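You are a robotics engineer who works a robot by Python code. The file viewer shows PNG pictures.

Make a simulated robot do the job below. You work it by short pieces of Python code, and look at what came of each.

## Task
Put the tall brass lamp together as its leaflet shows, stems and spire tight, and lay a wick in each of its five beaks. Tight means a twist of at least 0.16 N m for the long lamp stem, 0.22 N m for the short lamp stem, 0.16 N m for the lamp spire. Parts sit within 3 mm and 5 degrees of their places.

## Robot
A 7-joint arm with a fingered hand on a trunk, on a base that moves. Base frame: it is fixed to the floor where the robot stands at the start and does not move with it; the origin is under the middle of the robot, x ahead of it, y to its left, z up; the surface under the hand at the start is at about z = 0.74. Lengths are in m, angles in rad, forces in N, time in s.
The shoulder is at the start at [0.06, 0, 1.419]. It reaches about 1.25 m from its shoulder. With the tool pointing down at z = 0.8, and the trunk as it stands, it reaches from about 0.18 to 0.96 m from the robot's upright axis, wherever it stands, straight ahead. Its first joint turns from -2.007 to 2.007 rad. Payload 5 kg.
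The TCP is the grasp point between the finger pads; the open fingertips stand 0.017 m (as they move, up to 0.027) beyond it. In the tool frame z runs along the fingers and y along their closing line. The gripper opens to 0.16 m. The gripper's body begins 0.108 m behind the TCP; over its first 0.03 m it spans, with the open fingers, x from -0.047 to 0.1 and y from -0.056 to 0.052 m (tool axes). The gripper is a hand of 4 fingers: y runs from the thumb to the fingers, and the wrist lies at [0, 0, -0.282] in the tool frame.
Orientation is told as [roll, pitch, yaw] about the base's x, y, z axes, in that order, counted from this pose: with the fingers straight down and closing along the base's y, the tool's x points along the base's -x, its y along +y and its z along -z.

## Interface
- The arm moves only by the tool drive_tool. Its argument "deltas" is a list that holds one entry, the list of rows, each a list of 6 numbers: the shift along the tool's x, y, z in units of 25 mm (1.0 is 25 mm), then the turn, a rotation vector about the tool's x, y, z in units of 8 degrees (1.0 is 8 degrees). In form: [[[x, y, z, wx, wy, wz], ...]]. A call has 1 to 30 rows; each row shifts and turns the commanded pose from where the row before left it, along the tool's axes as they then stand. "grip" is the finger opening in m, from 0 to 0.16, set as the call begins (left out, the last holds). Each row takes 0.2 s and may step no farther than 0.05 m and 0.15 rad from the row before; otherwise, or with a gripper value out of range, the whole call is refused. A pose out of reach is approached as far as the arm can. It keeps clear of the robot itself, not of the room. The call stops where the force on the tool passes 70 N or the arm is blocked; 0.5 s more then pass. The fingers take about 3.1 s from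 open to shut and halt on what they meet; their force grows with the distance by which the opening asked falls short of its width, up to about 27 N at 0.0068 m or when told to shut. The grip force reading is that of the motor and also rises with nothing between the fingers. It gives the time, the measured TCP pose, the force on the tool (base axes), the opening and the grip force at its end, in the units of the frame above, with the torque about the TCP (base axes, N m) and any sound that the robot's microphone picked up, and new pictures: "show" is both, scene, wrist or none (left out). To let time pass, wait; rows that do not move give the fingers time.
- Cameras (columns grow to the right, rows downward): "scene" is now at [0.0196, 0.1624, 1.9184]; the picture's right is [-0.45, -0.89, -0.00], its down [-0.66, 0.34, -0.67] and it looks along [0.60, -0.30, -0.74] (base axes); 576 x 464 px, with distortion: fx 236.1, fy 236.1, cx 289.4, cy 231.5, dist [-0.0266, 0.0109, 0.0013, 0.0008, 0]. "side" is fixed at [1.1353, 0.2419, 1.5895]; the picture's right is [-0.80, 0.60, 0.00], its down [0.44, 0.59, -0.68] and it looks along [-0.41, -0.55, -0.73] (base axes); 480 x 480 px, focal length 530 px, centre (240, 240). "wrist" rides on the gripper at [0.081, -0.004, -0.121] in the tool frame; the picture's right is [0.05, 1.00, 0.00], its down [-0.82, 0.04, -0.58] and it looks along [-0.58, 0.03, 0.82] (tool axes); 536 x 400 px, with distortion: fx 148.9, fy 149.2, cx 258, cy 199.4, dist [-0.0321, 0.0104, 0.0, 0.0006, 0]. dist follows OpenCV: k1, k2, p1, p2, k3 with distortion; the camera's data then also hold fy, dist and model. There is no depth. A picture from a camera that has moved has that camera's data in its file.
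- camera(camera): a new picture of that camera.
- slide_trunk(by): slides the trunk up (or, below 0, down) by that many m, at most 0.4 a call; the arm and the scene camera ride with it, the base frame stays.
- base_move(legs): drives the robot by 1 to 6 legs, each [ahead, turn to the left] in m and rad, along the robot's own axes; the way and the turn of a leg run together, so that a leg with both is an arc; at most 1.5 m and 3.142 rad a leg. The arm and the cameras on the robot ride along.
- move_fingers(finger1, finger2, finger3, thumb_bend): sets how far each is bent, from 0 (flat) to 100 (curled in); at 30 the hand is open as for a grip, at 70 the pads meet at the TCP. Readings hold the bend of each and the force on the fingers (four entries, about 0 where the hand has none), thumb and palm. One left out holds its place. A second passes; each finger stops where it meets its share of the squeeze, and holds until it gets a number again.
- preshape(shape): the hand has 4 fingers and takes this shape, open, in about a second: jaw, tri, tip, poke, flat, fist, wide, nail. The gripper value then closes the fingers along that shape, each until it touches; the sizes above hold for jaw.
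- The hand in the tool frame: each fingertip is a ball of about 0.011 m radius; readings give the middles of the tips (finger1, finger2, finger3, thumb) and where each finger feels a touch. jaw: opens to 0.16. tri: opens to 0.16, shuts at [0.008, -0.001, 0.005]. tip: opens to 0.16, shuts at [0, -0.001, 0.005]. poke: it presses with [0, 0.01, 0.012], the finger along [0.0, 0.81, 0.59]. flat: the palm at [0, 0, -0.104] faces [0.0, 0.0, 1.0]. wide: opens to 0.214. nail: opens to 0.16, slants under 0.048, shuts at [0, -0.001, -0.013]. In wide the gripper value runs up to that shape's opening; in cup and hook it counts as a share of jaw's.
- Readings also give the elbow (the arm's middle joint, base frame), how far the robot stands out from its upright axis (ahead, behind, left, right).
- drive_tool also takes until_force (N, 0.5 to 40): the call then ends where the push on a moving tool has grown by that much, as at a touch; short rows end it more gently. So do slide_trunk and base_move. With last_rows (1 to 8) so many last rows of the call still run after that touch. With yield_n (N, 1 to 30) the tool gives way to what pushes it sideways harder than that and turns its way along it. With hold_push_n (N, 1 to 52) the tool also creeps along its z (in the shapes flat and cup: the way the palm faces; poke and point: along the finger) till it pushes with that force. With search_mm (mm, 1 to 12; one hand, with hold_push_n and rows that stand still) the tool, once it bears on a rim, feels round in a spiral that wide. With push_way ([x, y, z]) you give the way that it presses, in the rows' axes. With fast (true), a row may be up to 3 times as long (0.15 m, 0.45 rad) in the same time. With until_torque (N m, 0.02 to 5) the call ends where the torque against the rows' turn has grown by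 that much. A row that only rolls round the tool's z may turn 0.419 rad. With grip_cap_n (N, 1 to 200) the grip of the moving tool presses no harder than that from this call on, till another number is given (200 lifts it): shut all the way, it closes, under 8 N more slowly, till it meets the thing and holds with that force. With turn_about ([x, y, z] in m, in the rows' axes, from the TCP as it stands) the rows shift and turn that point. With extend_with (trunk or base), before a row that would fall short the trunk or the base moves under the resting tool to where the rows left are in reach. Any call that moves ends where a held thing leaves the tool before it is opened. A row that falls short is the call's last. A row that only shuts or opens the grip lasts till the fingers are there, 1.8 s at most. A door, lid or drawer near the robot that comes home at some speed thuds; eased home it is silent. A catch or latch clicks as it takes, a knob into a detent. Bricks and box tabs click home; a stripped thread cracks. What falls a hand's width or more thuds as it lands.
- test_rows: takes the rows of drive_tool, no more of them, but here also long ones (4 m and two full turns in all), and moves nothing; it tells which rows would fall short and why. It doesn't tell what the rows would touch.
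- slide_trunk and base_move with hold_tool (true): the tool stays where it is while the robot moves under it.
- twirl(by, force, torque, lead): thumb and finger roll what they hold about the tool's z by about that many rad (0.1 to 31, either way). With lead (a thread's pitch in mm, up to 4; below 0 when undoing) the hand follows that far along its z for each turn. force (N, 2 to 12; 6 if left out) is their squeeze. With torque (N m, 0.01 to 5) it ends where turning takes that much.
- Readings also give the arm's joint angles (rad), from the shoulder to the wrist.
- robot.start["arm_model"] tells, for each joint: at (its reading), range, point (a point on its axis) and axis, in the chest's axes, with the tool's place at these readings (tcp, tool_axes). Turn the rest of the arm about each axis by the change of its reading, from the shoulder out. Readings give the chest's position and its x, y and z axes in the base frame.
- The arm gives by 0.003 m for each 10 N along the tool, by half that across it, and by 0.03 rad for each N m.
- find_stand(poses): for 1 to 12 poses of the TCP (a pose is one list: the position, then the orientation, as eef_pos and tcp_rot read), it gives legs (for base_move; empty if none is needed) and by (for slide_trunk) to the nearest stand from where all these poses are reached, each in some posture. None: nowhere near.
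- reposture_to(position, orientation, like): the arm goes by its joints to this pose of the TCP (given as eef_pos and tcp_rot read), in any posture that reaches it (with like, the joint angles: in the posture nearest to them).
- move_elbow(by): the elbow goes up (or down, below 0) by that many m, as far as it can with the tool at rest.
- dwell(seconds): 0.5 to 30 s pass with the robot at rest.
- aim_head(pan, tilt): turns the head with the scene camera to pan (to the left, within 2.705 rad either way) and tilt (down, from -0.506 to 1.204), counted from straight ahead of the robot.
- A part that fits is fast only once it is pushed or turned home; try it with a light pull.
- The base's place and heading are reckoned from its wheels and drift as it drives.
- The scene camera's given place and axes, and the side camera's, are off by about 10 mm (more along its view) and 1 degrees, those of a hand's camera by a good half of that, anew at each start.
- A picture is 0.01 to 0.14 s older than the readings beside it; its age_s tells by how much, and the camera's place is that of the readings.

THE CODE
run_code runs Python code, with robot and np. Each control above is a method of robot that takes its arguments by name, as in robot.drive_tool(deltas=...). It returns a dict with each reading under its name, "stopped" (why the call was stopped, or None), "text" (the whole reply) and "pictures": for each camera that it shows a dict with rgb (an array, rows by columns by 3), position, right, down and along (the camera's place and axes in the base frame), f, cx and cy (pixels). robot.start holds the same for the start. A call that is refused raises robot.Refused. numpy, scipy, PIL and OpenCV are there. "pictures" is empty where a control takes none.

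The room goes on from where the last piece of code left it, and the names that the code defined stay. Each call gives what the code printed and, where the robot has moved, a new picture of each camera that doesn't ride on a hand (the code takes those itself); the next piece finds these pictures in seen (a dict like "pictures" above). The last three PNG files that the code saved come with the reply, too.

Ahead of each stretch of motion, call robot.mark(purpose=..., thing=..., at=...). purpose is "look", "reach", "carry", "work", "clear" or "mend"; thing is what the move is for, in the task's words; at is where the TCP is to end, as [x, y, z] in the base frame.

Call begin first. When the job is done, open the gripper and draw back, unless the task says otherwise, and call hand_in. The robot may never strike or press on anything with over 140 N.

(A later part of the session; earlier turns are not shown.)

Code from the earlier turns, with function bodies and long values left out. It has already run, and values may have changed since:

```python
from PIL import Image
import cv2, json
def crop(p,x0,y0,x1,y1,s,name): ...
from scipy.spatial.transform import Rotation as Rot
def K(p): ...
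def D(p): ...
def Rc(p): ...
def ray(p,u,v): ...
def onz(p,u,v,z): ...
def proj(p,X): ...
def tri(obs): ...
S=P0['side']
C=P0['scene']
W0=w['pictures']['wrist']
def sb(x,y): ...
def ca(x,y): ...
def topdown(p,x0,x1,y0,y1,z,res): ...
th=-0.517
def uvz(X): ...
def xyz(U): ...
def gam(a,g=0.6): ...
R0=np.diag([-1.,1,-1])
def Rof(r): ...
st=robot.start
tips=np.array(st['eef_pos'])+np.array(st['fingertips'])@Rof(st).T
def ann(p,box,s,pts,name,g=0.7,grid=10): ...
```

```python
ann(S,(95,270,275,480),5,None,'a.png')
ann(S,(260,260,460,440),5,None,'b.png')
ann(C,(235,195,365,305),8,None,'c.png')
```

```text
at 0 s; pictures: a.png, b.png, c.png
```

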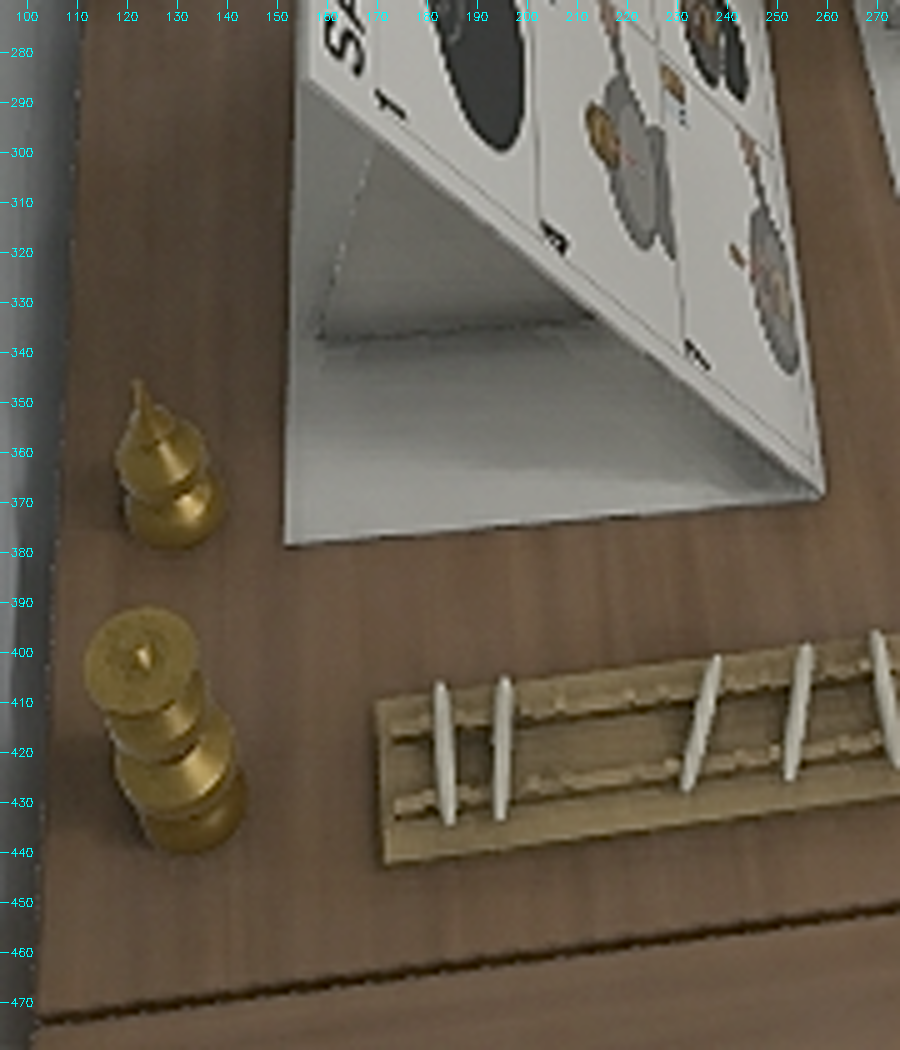

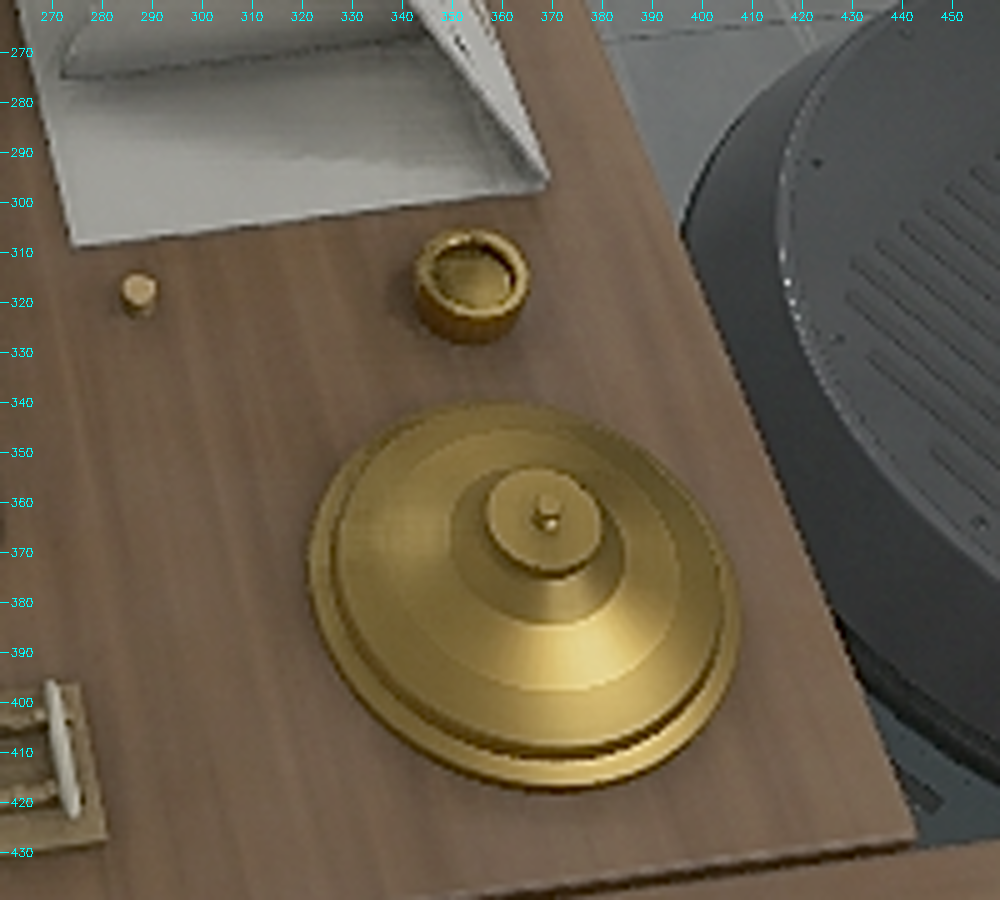

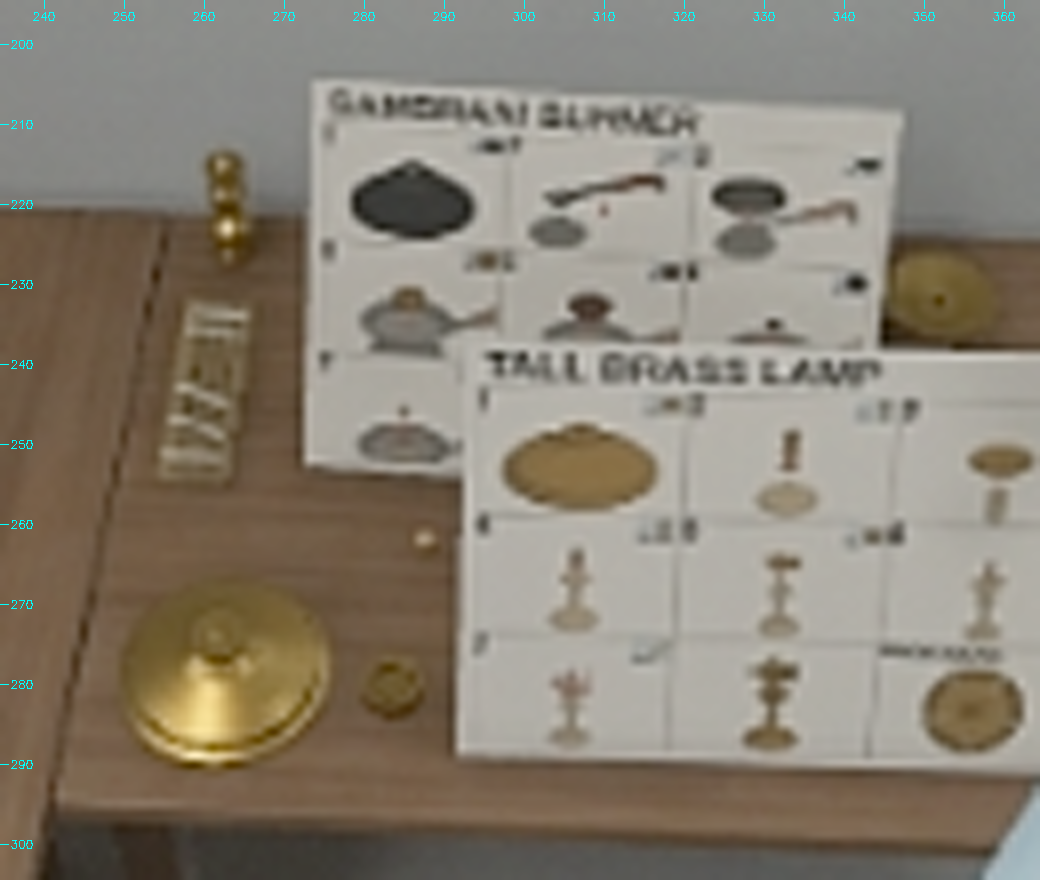

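```python
from scipy.optimize import least_squares
def corr(p,d):
    q=dict(p);R=Rc(p);q['position']=np.array(p['position'])+R@d[:3]
    U_,_,V_=np.linalg.svd(R);R=U_@V_
    R2=R@Rot.from_rotvec(d[3:6]).as_matrix();q['right'],q['down'],q['along']=R2.T;return q
views={'S':('s',S),'C':('c',C),'W0':('w',W0)}
obs={
'lampBackR':({'S':(243,171.7),'W0':(265,169.6)},0.002),
'sambTR':({'S':(159.7,114.6),'W0':(271.3,315),'C':(347.5,208.3)},None),
'lampTR':({'S':(261.3,74.3),'W0':(296.8,237.8)},None),
'dishhole':({'S':(149.1,190),'W0':(237,227.2),'C':(351.9,232)},None),
'blk':({'S':(237.1,152.2),'W0':(240.6,157.2),'C':(375.5,261.7)},None),
'ash':({'S':(220.6,95.8),'W0':(121.8,94.5)},None),
'tblBR':({'S':(120.3,87.7),'W0':(74.8,177)},0),
'stemBtop':({'S':(123.7,220.6),'W0':(268.3,263.5)},None),
'beak0':({'S':(315.7,128),'W0':(273.8,36.5)},None),
'beak1':({'S':(295,111.7),'W0':(221.5,22)},None),
'beak2':({'S':(266,115),'W0':(202.8,83)},None),
'beak3':({'S':(261.8,135.5),'W0':(238.3,121.2)},None),
'sambTL':({'S':(155.5,285),'C':(273.6,204.4)},None),
'sambBL':({'S':(259.5,368),'C':(272.4,252.5)},0.003),
'lampBL':({'S':(369.5,296),'C':(291.4,288.7)},0.003),
'lampTL':({'S':(304.8,210.8),'C':(292.5,237.8)},None),
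'pellet':({'S':(287.6,317.5),'C':(287.5,261.6)},None),
'foottop':({'S':(368.4,363.5),'C':(261.2,273.8)},None),
'stemAtop':({'S':(122.8,401.2),'C':(262.6,215.2)},None),
'tblFL':({'S':(442.7,426.3),'C':(241.6,295.8)},0),
'tblBL':({'S':(102,473),'C':(255.6,221.3)},0),
'tray1':({'S':(280.8,427),'C':(254,254.5)},0.004),
'lampBR':({'W0':(316,98.3)},0.003),
'sambBackR':({'W0':(258.3,232.5)},0.002),
'sambBackL':({'S':(151.5,378.7)},0.002),
'lampBackL':({'S':(274,308.7)},0.002),
'stemAbot':({'S':(133.5,430)},0.002),
'stemBbot':({'S':(128.4,242),'W0':(267.6,248.6)},0.002),
'spirebot':({'S':(129.5,370.5)},0.002),
'footbot':({'S':(364,378)},0.004),
}
known=[('S',tips[2],(282.8,83.5),1),('S',tips[1],(293.8,78.5),1),('S',tips[0],(304.3,74.5),1),('S',tips[3],(241.5,45.6),1),
('C',tips[2],(371.8,246),1),('C',tips[1],(376,250.3),1),('C',tips[0],(380.5,254.6),1),
('W0',tips[0],(361.5,166),1.5),('W0',tips[1],(347.5,194),1.5),('W0',tips[2],(336.5,216.5),1.5),('W0',tips[3],(161,187),1.5)]
def BA(views,obs,known,verbose=True):
    names=list(obs);kinds=['s','c','w']
    X0=[]
    for n in names:
        o,z=obs[n]
        X0.append(tri([(views[k][1],*v) for k,v in o.items()])[0] if len(o)>1 else onz(views[list(o)[0]][1],*list(o.values())[0],.74+z))
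    x0=np.r_[np.zeros(18),.74,np.ravel(X0)]
    sig=np.r_[[.008,.008,.014,.012,.012,.012]*2,[.004,.004,.007,.007,.007,.007]]
    def f(x,show=False):
        cams={k:corr(p,x[6*kinds.index(t):6*kinds.index(t)+6]) for k,(t,p) in views.items()}
        r=[x[:18]/sig,[(x[18]-.74)/.01]]
        for i,n in enumerate(names):
            X=x[19+3*i:22+3*i];o,z=obs[n];e=[]
            for k,v in o.items(): e.append(proj(cams[k],X)[0]-v);r.append(e[-1]/.5)
            if z is not None: r.append([(X[2]-x[18]-z)/.001])
            if show: print(n.ljust(10),uvz(X),np.round(np.ravel(e),1))
        for k,X,v,s in known:
            e=proj(cams[k],X)[0]-v;r.append(e/s)
            if show: print('known',k,np.round(e,1))
        return np.concatenate(r)
    s=least_squares(f,x0,loss='soft_l1',f_scale=2,x_scale=.01)
    if verbose: f(s.x,True);print(s.x[:18].reshape(3,6),s.x[18])
    return s.x,{n:s.x[19+3*i:22+3*i] for i,n in enumerate(names)}
xb,PT=BA(views,obs,known)
```

```text
lampBackR  [ 0.7446 -0.2423  0.7417] [-0.3 -0.   0.2 -0.2]
sambTR     [ 0.9209 -0.1206  1.0047] [ 0.2  0.1 -0.3  0.1 -0.4  0.1]
lampTR     [ 0.7032 -0.241   1.0048] [-0.2 -0.1  0.1 -0.1]
dishhole   [ 0.9765 -0.2035  0.7449] [-0.2 -0.1  0.2 -0.2 -0.   0. ]
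blk        [ 0.7491 -0.3152  0.7465] [ 0.1  0.2  0.  -0.   0.2 -0.6]
ash        [ 0.764  -0.5864  0.7471] [-0.1 -0.1  0.1 -0.1]
tblBR      [ 1.0567 -0.6882  0.7394] [ 0.1 -0.1  0.   0.1]
stemBtop   [ 1.0227 -0.0415  0.8073] [-0.  -0.   0.1 -0.1]
beak0      [ 0.5324 -0.3706  0.7606] [-0.2  0.   0.1 -0.1]
beak1      [ 0.5659 -0.4511  0.7619] [ 2.  -0.  -0.4  0.3]
beak2      [ 0.6546 -0.4471  0.763 ] [-0.6 -0.1  0.3 -0.2]
beak3      [ 0.6778 -0.3594  0.7597] [ 0.2  0.1 -0.2  0.1]
sambTL     [0.9386 0.297  1.0013] [-0.1 -0.1 -0.2  0.3]
sambBL     [0.7874 0.3023 0.7428] [-0.   0.1  0.3  0.3]
lampBL     [0.5475 0.175  0.7431] [-0.1  0.2  0.4  0.4]
lampTL     [0.6983 0.1771 0.9992] [ 0.   0.1  0.1 -0.2]
pellet     [0.719  0.2086 0.752 ] [-0.1 -0.1 -0.2  0.2]
foottop    [0.6087 0.345  0.79  ] [ 0.   0.   0.2 -0.1]
stemAtop   [1.0099 0.3841 0.8414] [-0.1 -0.1 -0.2  0.3]
tblFL      [0.5047 0.4462 0.7389] [ 0.2 -0.2 -0.4 -1.1]
tblBL      [1.0581 0.4475 0.7394] [ 0.1 -0.  -0.1 -0.5]
tray1      [0.7693 0.4141 0.7436] [ 0.   0.   0.1 -0. ]
lampBR     [ 0.5534 -0.2433  0.7426] [ 0. -0.]
sambBackR  [ 0.9633 -0.1235  0.7416] [0. 0.]
sambBackL  [0.9787 0.2965 0.7416] [ 0. -0.]
lampBackL  [0.7393 0.1778 0.7416] [ 0. -0.]
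stemAbot   [1.0095 0.3857 0.7416] [ 0. -0.]
stemBbot   [ 1.0234 -0.0408  0.7417] [ 0.1  0.1 -0.2  0. ]
spirebot   [1.0174 0.2749 0.7416] [ 0. -0.]
footbot    [0.6093 0.3466 0.7436] [ 0. -0.]
known S [-0.2  0.2]
known S [-0.4  0.4]
known S [-0.5  0.1]
known S [ 0.5 -0. ]
known C [0.4 0.7]
known C [0.3 0.7]
known C [-0.   0.9]
known W0 [-0.5 -0.1]
known W0 [0.5 0.2]
known W0 [0.5 0.2]
known W0 [-0.3  0.5]
[[-0.0059  0.002  -0.001   0.0009 -0.0067  0.01  ]
 [-0.0007  0.0082  0.0007 -0.0128 -0.0049  0.0047]
 [-0.0009  0.0008  0.0086 -0.0015  0.006  -0.0003]] 0.739589500941789
at 0 s; pictures: none, as the robot has not moved
```

```python
Sc=corr(S,xb[:6]);Cc=corr(C,xb[6:12]);Wc=corr(W0,xb[12:18])
for n,(u,v,z) in {'sk b':(0,23,0),'sk b2':(62.4,60.4,0),'sk t':(0,36,.09),'sk t2':(64,73,.09)}.items(): print(n,uvz(onz(Wc,u-.5,v-.5,z)))
def onplane(p,u,v,n,d):
    r=ray(p,u,v);o=np.array(p['position']);return o+r*(d-n@o)/(n@r)
eu,ev=xyz([1,0,0]),xyz([0,1,0])
for q in [(271.5,275),(252.7,193.3),(158.2,337.5)]: print('fin foot',uvz(onz(Sc,*q,.742)))
for q,q0 in [((304,211),(271.5,275)),((277,129),(252.7,193.3)),((169,299),(158.2,337.5))]:
    print('fin edge',uvz(onplane(Sc,*q,ev,uvz(onz(Sc,*q0,.742))[1])))
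def Ryaw(rel,pitch=0,roll=0):
    # rel: yaw against the table's normal; pitch>0: fingers point toward the wall; roll about u
    return Rot.from_rotvec(-ev*pitch).as_matrix()@Rot.from_rotvec(eu*roll).as_matrix()@Rot.from_euler('z',th+rel).as_matrix()@R0
def rpy(R): return Rot.from_matrix(R@R0).as_euler('xyz')
poses=[list(xyz(p))+list(rpy(Ryaw(0))) for p in [(1.01,.385,.83),(1.023,-.041,.795),(.9765,-.2,.76),(.609,.345,1.03),(.605,-.39,.76)]]
r=robot.find_stand(poses=[[float(a) for a in p] for p in poses]);print(r['text'])
ann(S,(120,0,240,110),8,None,'a.png',g=.6)
ann(C,(150,180,300,260),7,None,'b.png',g=.7)
```

```text
sk b [ 1.072 -1.548  0.   ]
sk b2 [ 1.0696 -1.348   0.    ]
sk t [ 1.0901 -1.4679  0.09  ]
sk t2 [ 1.0895 -1.2686  0.09  ]
fin foot [0.7299 0.094  0.742 ]
fin foot [ 0.7318 -0.1593  0.742 ]
fin foot [0.9649 0.2131 0.742 ]
fin edge [0.6754 0.094  0.9168]
fin edge [ 0.6802 -0.1593  0.9199]
fin edge [0.9323 0.2131 0.8557]
legs: [[0.0, -0.464], [0.3354, 0.0], [0.0, 0.464]]
by: 0.0
at 0 s; pictures: scene, side, a.png, b.png
```

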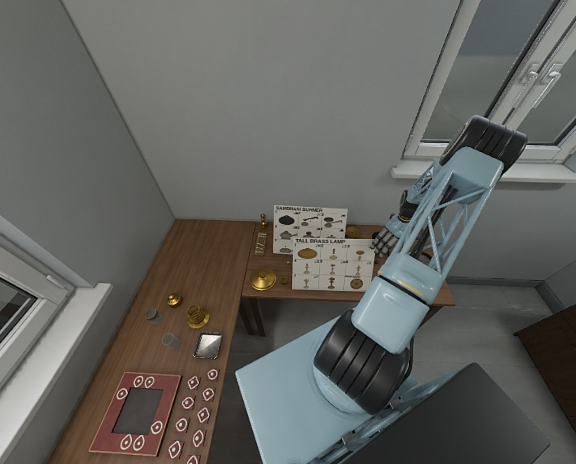

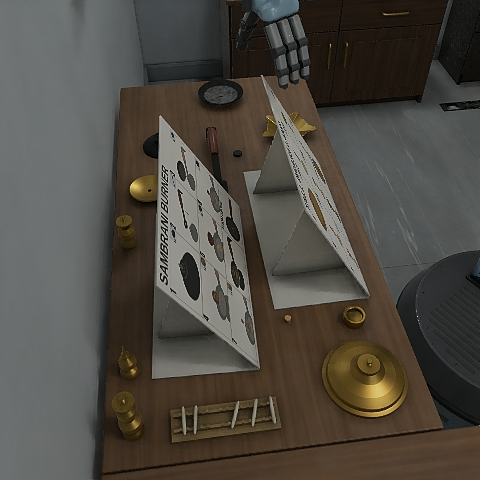

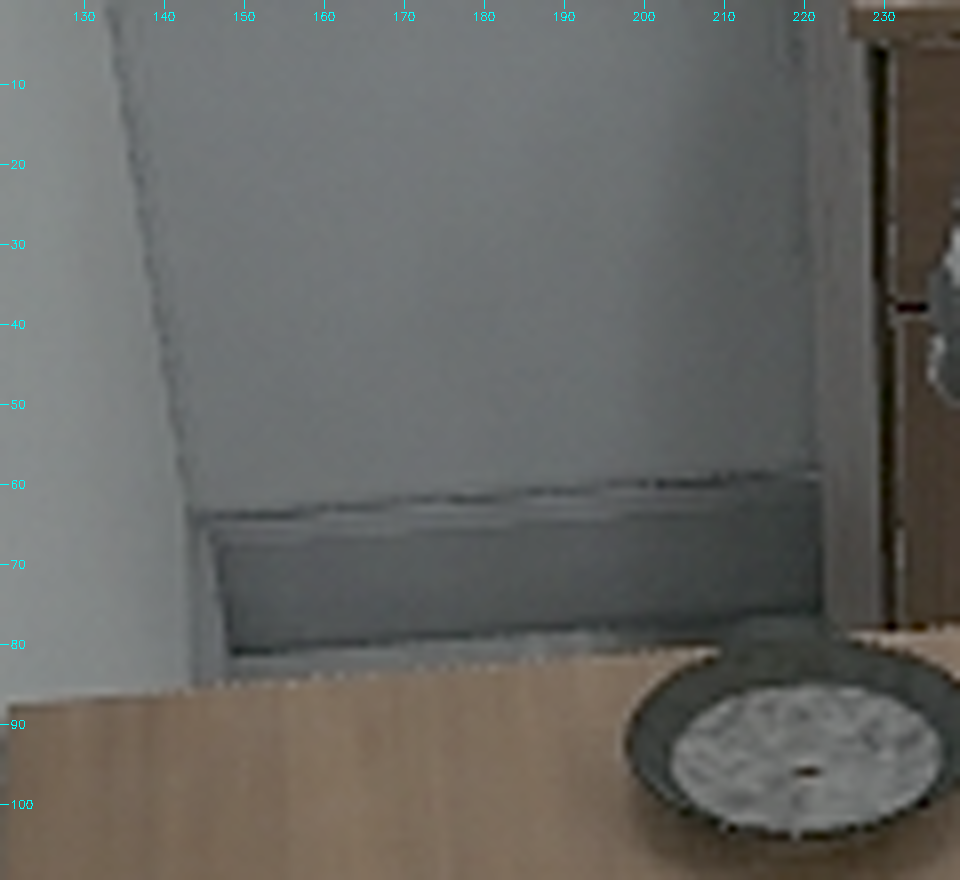

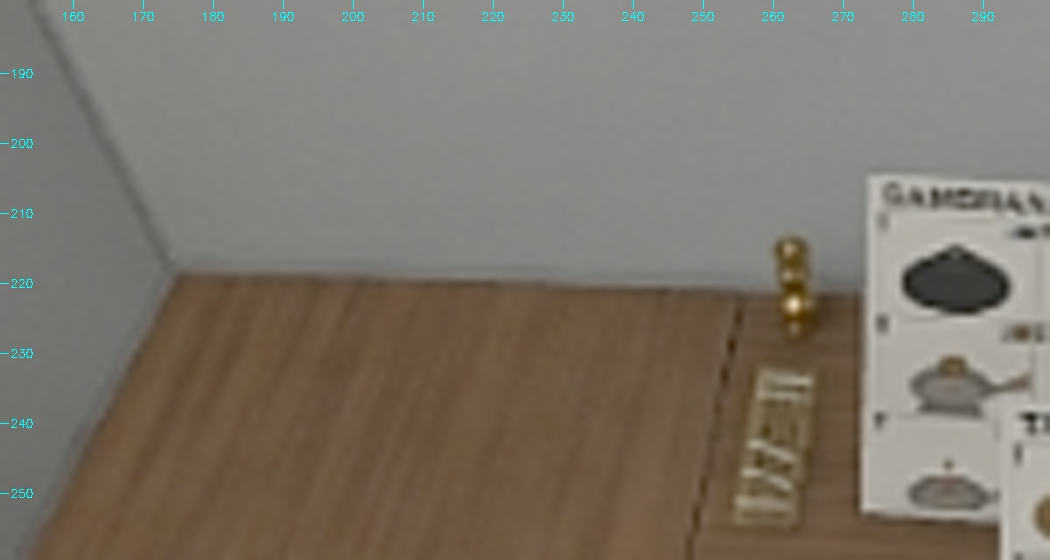

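```python
f0=uvz(onz(Sc,148.3,81.3,0));print(f0)
print(uvz(onplane(Sc,146.3,66.5,ev,f0[1])),uvz(onplane(Sc,143.2,63.7,ev,f0[1]-.018)),uvz(onplane(Sc,133,0,ev,f0[1]-.018)))
AM=robot.start['arm_model']
def fk(q):
    R=np.eye(3);t=np.zeros(3);pts=[]
    for i in range(7):
        a=np.array(AM['axis'][i]);p=np.array(AM['point'][i])
        pts.append(R@p+t)
        Ri=Rot.from_rotvec(a/np.linalg.norm(a)*(q[i]-AM['at'][i])).as_matrix()
        t=R@(p-Ri@p)+t;R=R@Ri
    return R@np.array(AM['tcp'])+t,R@np.array(AM['tool_axes']).T,np.array(pts)
print(fk(st['joint angles']))
for bu,bv in [(.18,.05),(.22,.06)]:
    sh=np.array([bu+.06,bv,1.419])
    for n,p in dict(A=(1.01,.385,.825),B=(1.023,-.041,.79),dish=(.9765,-.2,.755),spire=(1.017,.275,.775),foot=(.609,.345,1.05),look=(.495,-.1,.8)).items():
        print(bu,n,round(np.linalg.norm(np.array(p)+[0,0,.282]-sh),3),end='; ')
    print()
print(np.linalg.norm(np.diff(np.array(AM['point']),axis=0),axis=1))
```

```text
[ 1.0592 -2.0039  0.    ]
[ 1.0577 -2.0039  0.0916] [ 1.0736 -2.0219  0.1001] [ 1.0747 -2.0219  0.4519]
(array([ 0.4372, -0.6036, -0.4175]), array([[-1.    ,  0.0014, -0.001 ],
       [ 0.0014,  1.    , -0.0005],
       [ 0.001 , -0.0005, -1.    ]]), array([[ 0.0599,  0.0003, -0.0999],
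       [ 0.0599,  0.0003,  0.0001],
       [ 0.1096, -0.1157,  0.0807],
       [ 0.243 , -0.4035,  0.2335],
       [ 0.3156, -0.4908,  0.13  ],
       [ 0.4375, -0.6035, -0.1358],
       [ 0.4374, -0.6036, -0.2058]]))
0.18 A 0.896; 0.18 B 0.861; 0.18 dish 0.867; 0.18 spire 0.886; 0.18 foot 0.48; 0.18 look 0.448; 
0.22 A 0.858; 0.22 B 0.826; 0.22 dish 0.836; 0.22 spire 0.849; 0.22 foot 0.444; 0.22 look 0.431; 
[0.1    0.1497 0.3521 0.1536 0.3133 0.07  ]
at 0 s; pictures: none, as the robot has not moved
```

```python
LOG=[]
def brief(r):
    LOG.append(r)
    R=Rof(r);zt=uvz(R[:,2]);yaw=np.degrees(np.arctan2(*(-uvz(R[:,0]))[[1,0]]))
    print('t',r['time_s'],'stop',r['stopped'],'uvz',uvz(r['eef_pos']),'yawrel %.1f'%yaw,'zaxis',zt.round(3),'F',r['ft_force'],'T',r['ft_torque'],'w',r['width'],'ff',r['finger_force'],'q',np.round(r['joint angles'],2))
    return r
robot.mark(purpose='reach',thing='long lamp stem (drive up to the table)',at=[0.438,-0.604,1.001])
r=brief(robot.base_move(legs=[[0.21,-0.45]],hold_tool=True))
print(r['text'])
W1=robot.camera(camera='wrist')['pictures']['wrist']
crop(W1,0,0,536,400,2,'c.png')
```

```text
t 5.1 stop None uvz [ 0.6762 -0.3092  1.0013] yawrel 29.5 zaxis [ 0.002 -0.002 -1.   ] F [-0.5, 0.4, -0.4] T [0.0, 0.01, -0.01] w 0.16 ff 0.1 q [ 0.96  0.86  0.2   2.04 -0.55  0.29 -2.32]
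time_s: 5.1
eef_pos: [0.435, -0.603, 1.0013]
tcp_rot: [-0.003, -0.001, -0.002]
ft_force: [-0.5, 0.4, -0.4]
ft_torque: [0.0, 0.01, -0.01]
width: 0.16
finger_force: 0.1
shape: jaw
bend: [30.0, 30.0, 30.0, 30.0]
finger forces: [0.0, 0.0, 0.0, 0.1, 0.1, 0.1]
fingertips: [[0.0299, 0.0904, 0.0057], [0.0004, 0.0902, 0.0063], [-0.0303, 0.0899, 0.0056], [-0.0002, -0.0923, 0.0043]]
joint angles: [0.96, 0.857, 0.199, 2.042, -0.55, 0.291, -2.32]
elbow: [0.3286, -0.4703, 1.7146]
trunk travel left (down, up): [-0.774, 0.216]
robot x, y, heading: [0.2006, -0.0469, -0.451]
stands out: [0.515, 0.31, 0.35, 0.502]
chest position: [0.2014, -0.0455, 1.4199]
chest axes: [[0.9002, -0.4354, 0.0], [0.4354, 0.9002, 0.0], [0.0, 0.0, 1.0]]
head pan, tilt: [-0.469, 0.833]
at 5 s; pictures: scene, side, c.png
```

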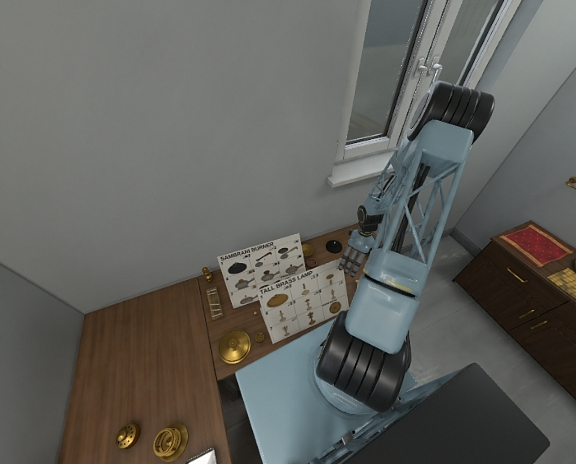

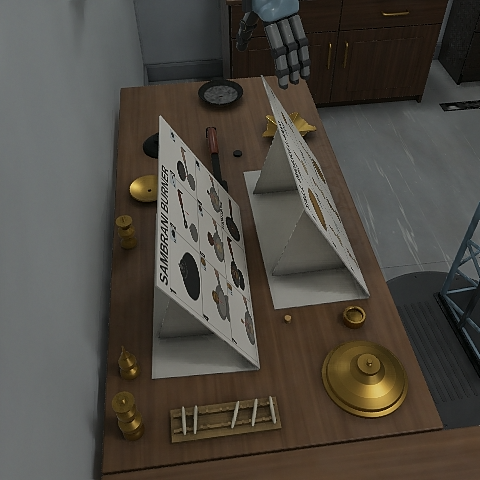

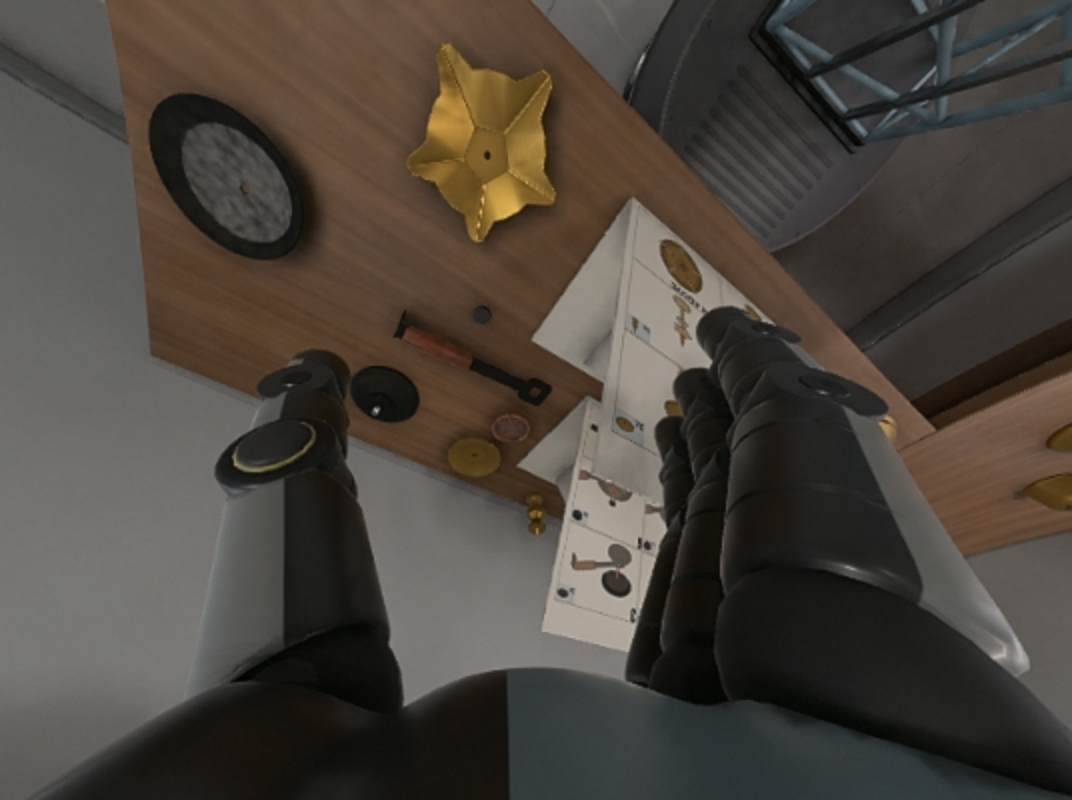

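```python
from scipy.interpolate import CubicSpline, PchipInterpolator
from scipy.spatial.transform import RotationSpline, Slerp
cur=r
def mount_of(p,r):
    R=Rof(r);return R.T@(np.array(p['position'])-r['eef_pos']),R.T@Rc(p)
mp,mR=mount_of(W0,st);print(mp,mR.T,mount_of(W1,r))
def wcam(pos,R,d=None):
    q=dict(W0);q['position']=pos+R@mp;q['right'],q['down'],q['along']=(R@mR).T
    return corr(q,xb[12:18] if d is None else d)
CMD=[np.array(r['eef_pos']),Rof(r)]
def plan(wps,step=0.035,rstep=0.11,start=None,ease=True,nmin=1):
    """wps: list of (uvz, R). smooth path -> list of (pos,R)"""
    p0,R0_=start or CMD
    P=np.array([p0]+[xyz(w[0]) for w in wps]);Rs=Rot.from_matrix([R0_]+[w[1] for w in wps])
    d=np.maximum(np.linalg.norm(np.diff(P,axis=0),axis=1)/step,(Rs[:-1].inv()*Rs[1:]).magnitude()/rstep)+1e-6
    t=np.r_[0,np.cumsum(d)]
    fp=PchipInterpolator(t,uvz(P))
    rv=np.r_[[[0,0,0]],np.cumsum((Rs[1:]*Rs[:-1].inv()).as_rotvec(),axis=0)]
    sl=Slerp(t,Rs)
    n=max(nmin,int(np.ceil(t[-1]))+(2 if ease and t[-1]>1.5 else 0))
    while True:
        wv=np.ones(n)
        if ease and n>=4: wv[0]=.45;wv[-1]=.3;wv[-2]=.7
        s=np.minimum(np.cumsum(wv)/wv.sum()*t[-1],t[-1])
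        out=[(xyz(fp(x)),sl(x).as_matrix()) for x in s]
        pp=[(p0,R0_)]+out
        if all(np.linalg.norm(b[0]-a[0])<.049 and Rot.from_matrix(a[1].T@b[1]).magnitude()<.147 for a,b in zip(pp,pp[1:])): return out
        n+=1
def rows_of(path,start=None):
    p,R=start or CMD;rows=[]
    for q,Q in path:
        rows.append([float(a) for a in np.r_[R.T@(q-p)/.025,Rot.from_matrix(R.T@Q).as_rotvec()/np.radians(8)]]);p,R=q,Q
    return rows
def sync(r):
    global CMD
    CMD=[np.array(r['eef_pos']),Rof(r)]
def run(path,**kw):
    global CMD,cur
    r=robot.drive_tool(deltas=[rows_of(path)],**kw);cur=r
    e=np.array(r['eef_pos'])-path[-1][0];er=Rot.from_matrix(Rof(r)@path[-1][1].T).as_rotvec()
    brief(r);print('  err mm',(uvz(e)*1000).round(1),'rot',uvz(er).round(3))
    if r['stopped'] or 'hold_push_n' in kw: sync(r)
    else: CMD=[path[-1][0].copy(),path[-1][1].copy()]
    return r
def test(path,start=None): print(len(path),robot.test_rows(deltas=[rows_of(path,start)])['text'])
rad=np.radians
# obstacles (u,v,z): wall and the two leaflets
def card(BL,BR,TL,TR,n=40):
    a=np.linspace(0,1,n)[:,None,None];b=np.linspace(0,1,n)[None,:,None]
    return ((1-b)*((1-a)*BL+a*BR)+b*((1-a)*TL+a*TR)).reshape(-1,3)
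A=np.array
LBL,LBR,LTL,LTR=A([.5475,.175,.743]),A([.5534,-.2433,.743]),A([.6983,.1771,1.003]),A([.7032,-.241,1.003])
OB=np.r_[card(LBL,LBR,LTL,LTR,80),card(A([.7874,.3023,.743]),A([.771,-.117,.743]),A([.9386,.297,1.003]),A([.922,-.1206,1.003]),80),
 card(A([.784,.218,.743]),A([.965,.213,.743]),A([.9,.215,.94]),A([.9,.215,.94])),card(A([.774,-.034,.743]),A([.955,-.04,.743]),A([.89,-.038,.94]),A([.89,-.038,.94]))]
def boxd(P,lo,hi): return np.linalg.norm(np.maximum(np.maximum(lo-P,P-hi),0),axis=1).min()
def clear(path,w=0.05,yhi=None):
    out=[]
    ye=max(.075,w/2+.026)
    B=[(A([-.05,-.056,-.167]),A([.05,.056,-.108])),(A([.06,-.025,-.141]),A([.1,.02,-.101])),(A([-.041,0,-.108]),A([.041,yhi or ye,.017])),(A([-.013,-ye,-.108]),A([.013,0,.017])),(A([-.05,-.05,-.33]),A([.05,.05,-.167]))]
    for p,R in path:
        Q=(xyz(OB)-p)@R
        c=min(boxd(Q,*b) for b in B)
        cs=np.array([[x,y,z] for lo,hi in B for x in (lo[0],hi[0]) for y in (lo[1],hi[1]) for z in (lo[2],hi[2])])
        out.append((c,1.076-uvz(cs@R.T+p)[:,0].max()))
    out=np.array(out);print('leaflet mm',(out[:,0]*1000).round().astype(int),'wall min',round(out[:,1].min()*1000))
def cell(i,j):
    return np.array([LBL+(LBR-LBL)*a+(LTL-LBL)*b for a,b in [((j+x)/3,(i+y)*.29+.02) for x,y in [(.5,.5),(.25,.1),(.75,.1),(.75,.9),(.25,.9)]]])
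for U,y in [((.505,-.10,.80),75),((.505,-.09,.80),90),((.52,-.08,.83),75)]:
    c=wcam(xyz(U),Ryaw(rad(y)));print(U,y,proj(c,xyz(cell(0,2))).round().tolist(),proj(c,xyz(cell(0,1)))[0].round(),proj(c,xyz(cell(0,0)))[0].round())
path=plan([((.55,-.29,.97),Ryaw(rad(45))),((.505,-.19,.87),Ryaw(rad(65))),((.505,-.10,.805),Ryaw(rad(75)))])
clear(path,.12);test(path)
```

```text
[ 0.0814 -0.0046 -0.1223] [[ 0.0526  0.9987 -0.0004]
 [-0.8157  0.0427 -0.5769]
 [-0.5761  0.0307  0.8167]] (array([ 0.0802, -0.0028, -0.1226]), array([[ 0.0558, -0.8155, -0.576 ],
       [ 0.9984,  0.0456,  0.0321],
       [ 0.0001, -0.5769,  0.8168]]))
(0.505, -0.1, 0.8) 75 [[151.0, 125.0], [201.0, 151.0], [165.0, 68.0], [39.0, 67.0], [136.0, 185.0]] [216. 239.] [245. 287.]
(0.505, -0.09, 0.8) 90 [[160.0, 76.0], [206.0, 125.0], [191.0, 19.0], [-2.0, -101.0], [125.0, 139.0]] [198. 224.] [213. 281.]
(0.52, -0.08, 0.83) 75 [[173.0, 91.0], [214.0, 123.0], [185.0, 40.0], [87.0, 23.0], [159.0, 145.0]] [226. 211.] [251. 265.]
leaflet mm [20 47 65 78 86 89 67 43 30 18  8  0  0  0] wall min 346
14 every row is in reach
fingertips at the last pose, as now bent (base frame): [[0.305, -0.295, 0.8], [0.326, -0.274, 0.8], [0.347, -0.252, 0.8], [0.456, -0.401, 0.801]]
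at 5 s; pictures: scene, side
```

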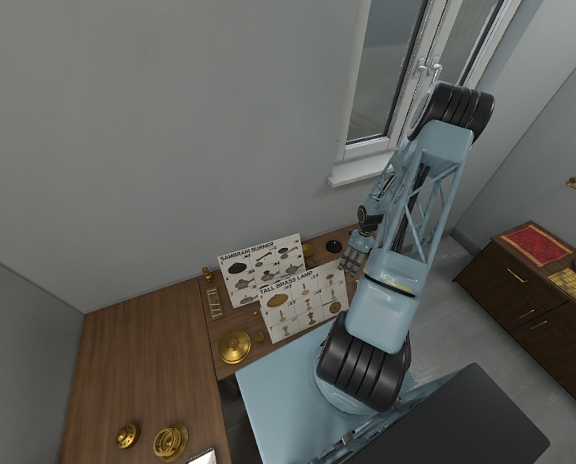

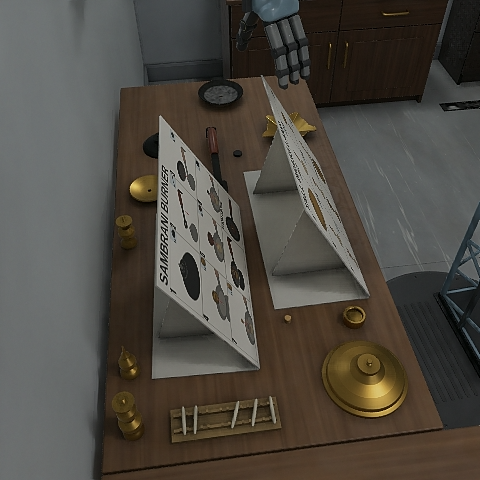

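```python
def A3(U): return [float(a) for a in xyz(U).round(4)]
WS={}
def snap(name,r=None):
    r=r or cur
    p=r['pictures']['wrist'] if 'wrist' in r.get('pictures',{}) else robot.camera(camera='wrist')['pictures']['wrist']
    WS[name]=(p,r);return p
WS['W1']=(W1,cur)
U=(.495,-.085,.815)
robot.mark(purpose='look',thing='leaflet of the tall brass lamp',at=A3(U))
r=brief(robot.preshape(shape='tip'));print(r['fingertips'],r['bend'])
path=plan([((.55,-.29,.97),Ryaw(rad(45))),((.495,-.19,.88),Ryaw(rad(65))),(U,Ryaw(rad(75)))],step=.032)
clear(path,.06)
r=run(path,grip=0.06);print(r['fingertips'],r['bend'])
p=snap('L1')
crop(p,0,0,536,400,2,'a.png')
ann(p,(40,10,260,200),5,None,'b.png',g=1)
```

```text
t 6.0 stop None uvz [ 0.6763 -0.3091  1.0013] yawrel 29.6 zaxis [ 0.002 -0.002 -1.   ] F [0.0, 0.2, -0.1] T [-0.01, -0.03, 0.03] w 0.16 ff 0.1 q [ 0.96  0.86  0.2   2.04 -0.55  0.29 -2.32]
[[0.0306, 0.1191, -0.0109], [0.0004, 0.0902, 0.0063], [-0.0298, 0.1183, -0.0084], [-0.0006, -0.0937, 0.0043]] [7.0, 30.0, 6.0, 26.0]
leaflet mm [19 44 62 75 85 92 79 63 54 45 36 27 19 13 11] wall min 345
t 9.6 stop None uvz [ 0.4959 -0.0851  0.8146] yawrel 74.8 zaxis [-0.004  0.005 -1.   ] F [0.2, 0.1, 0.4] T [0.0, 0.02, -0.03] w 0.0605 ff 0.1 q [ 0.15  1.38 -0.35  2.41 -0.54 -0.71 -2.6 ]
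  err mm [ 0.9 -0.1 -0.4] rot [ 0.005  0.004 -0.003]
[[0.0298, 0.1233, -0.013], [-0.0006, 0.0403, 0.0062], [-0.0301, 0.1245, -0.0156], [-0.0002, -0.0438, 0.0041]] [2.0, 55.0, 2.0, 55.0]
at 10 s; pictures: scene, side, a.png, b.png
```

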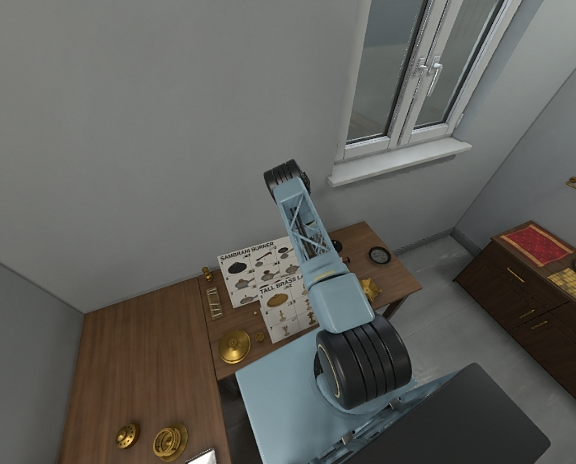

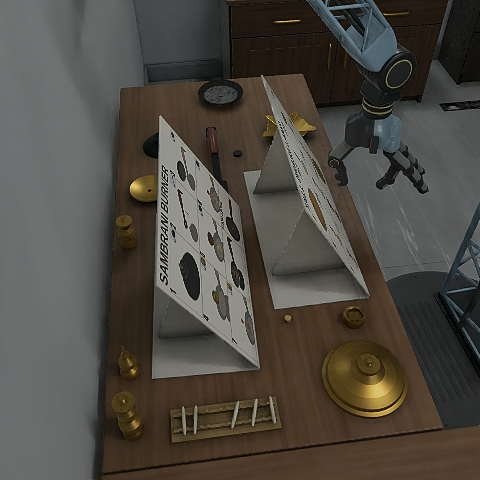

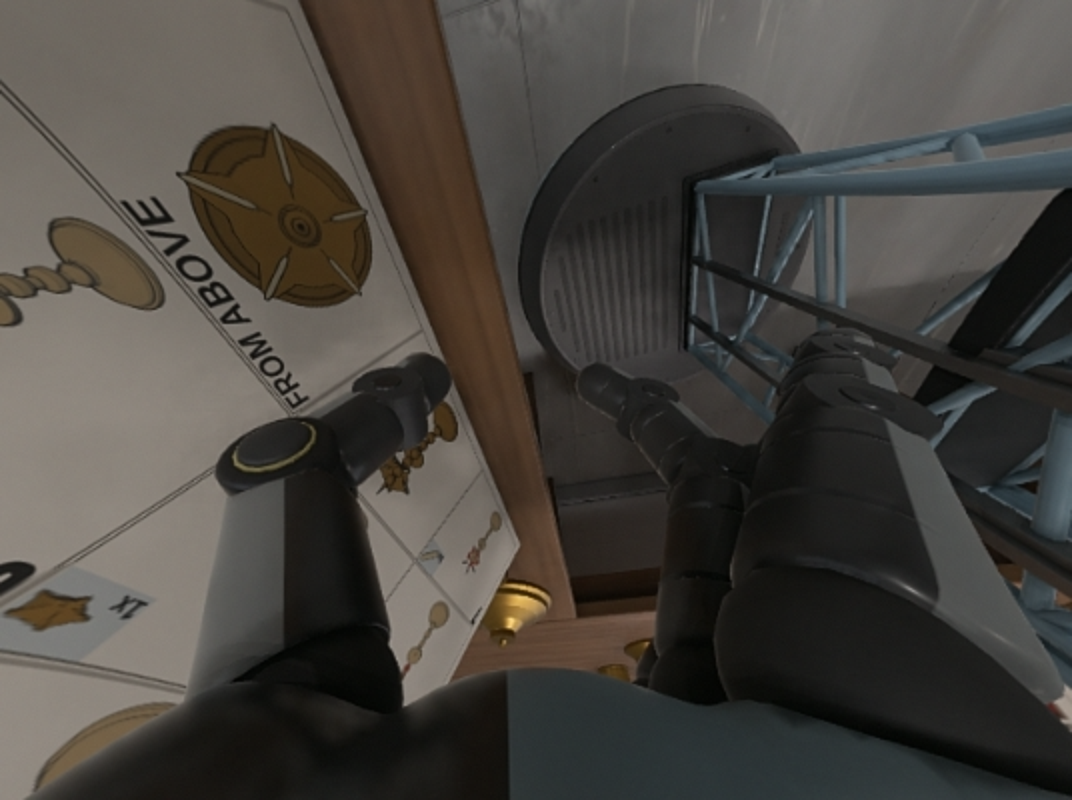

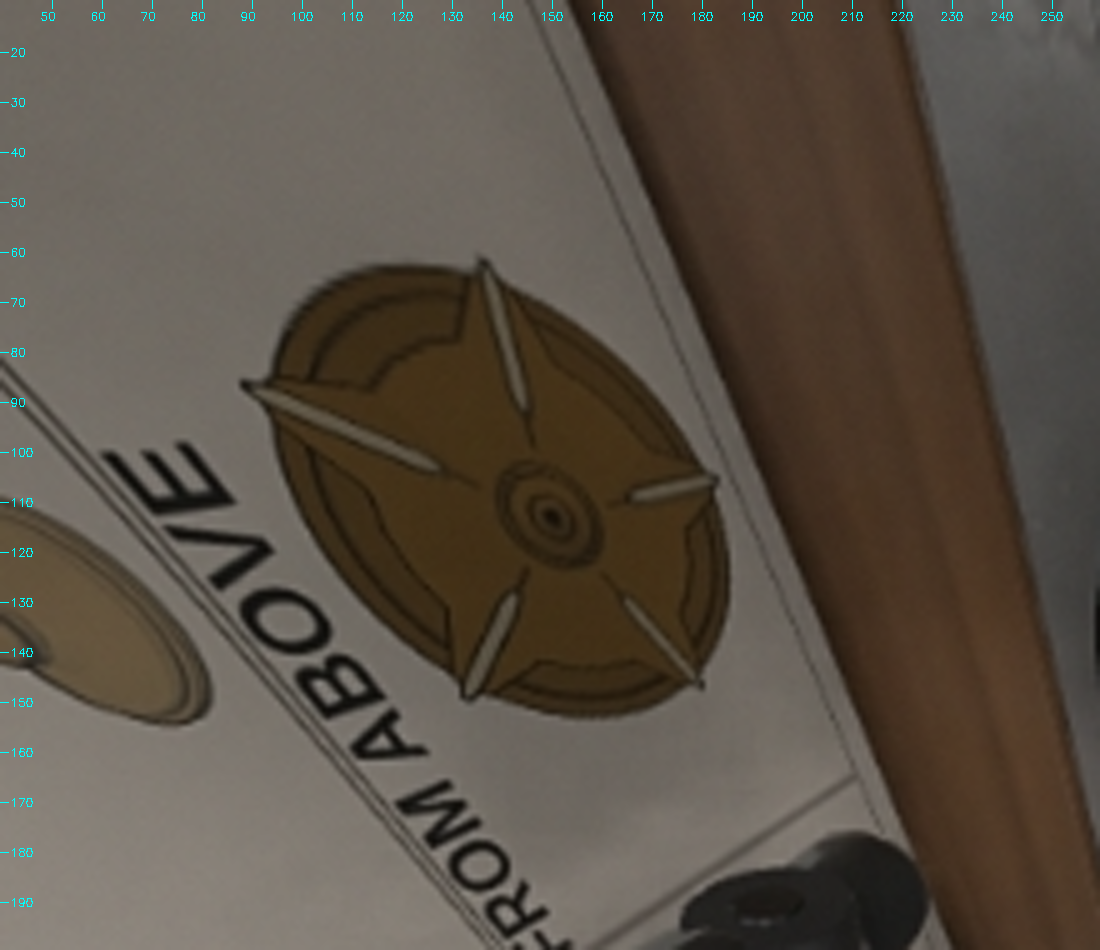

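```python
def avgshot(cam,n=6):
    ps=[robot.camera(camera=cam)['pictures'][cam] for _ in range(n)]
    q=dict(ps[0]);q['rgb']=np.mean([p['rgb'] for p in ps],0).round().astype(np.uint8);return q
L1=avgshot('wrist');WS['L1']=(L1,cur)
def rectcard(p,a0,a1,b0,b1,res):
    ea=(LBR-LBL)/np.linalg.norm(LBR-LBL);eb=(LTL-LBL)/np.linalg.norm(LTL-LBL)
    aa,bb=np.meshgrid(np.arange(a0,a1,res),np.arange(b1,b0,-res))
    X=xyz(LBL+aa[...,None]*ea+bb[...,None]*eb).reshape(-1,3)
    uv=proj(p,X);Y=(X-p['position'])@Rc(p);uv[Y[:,2]<.45*np.linalg.norm(Y[:,:2],axis=1)*.8]=-10
    uv=uv.reshape(*aa.shape,2).astype(np.float32)
    return cv2.remap(p['rgb'],uv[...,0],uv[...,1],cv2.INTER_CUBIC)
im=rectcard(corr(L1,xb[12:18]),.29,.40,-.005,.105,.00011)
Image.fromarray(np.clip(im*1.9,0,255).astype(np.uint8)).save('a.png')
S1=avgshot('side')
tips=np.array(cur['eef_pos'])+np.array(cur['fingertips'])@Rof(cur).T
ann(S1,(310,30,450,210),6,proj(corr(S1,xb[:6]),np.r_[tips,[corr(L1,xb[12:18])['position']]]),'b.png',g=.6)
Image.fromarray(gam(rectcard(corr(L1,xb[12:18]),0,.43,-.005,.3,.0004),.7)).save('c.png')
```

```text
at 10 s; pictures: a.png, b.png, c.png
```

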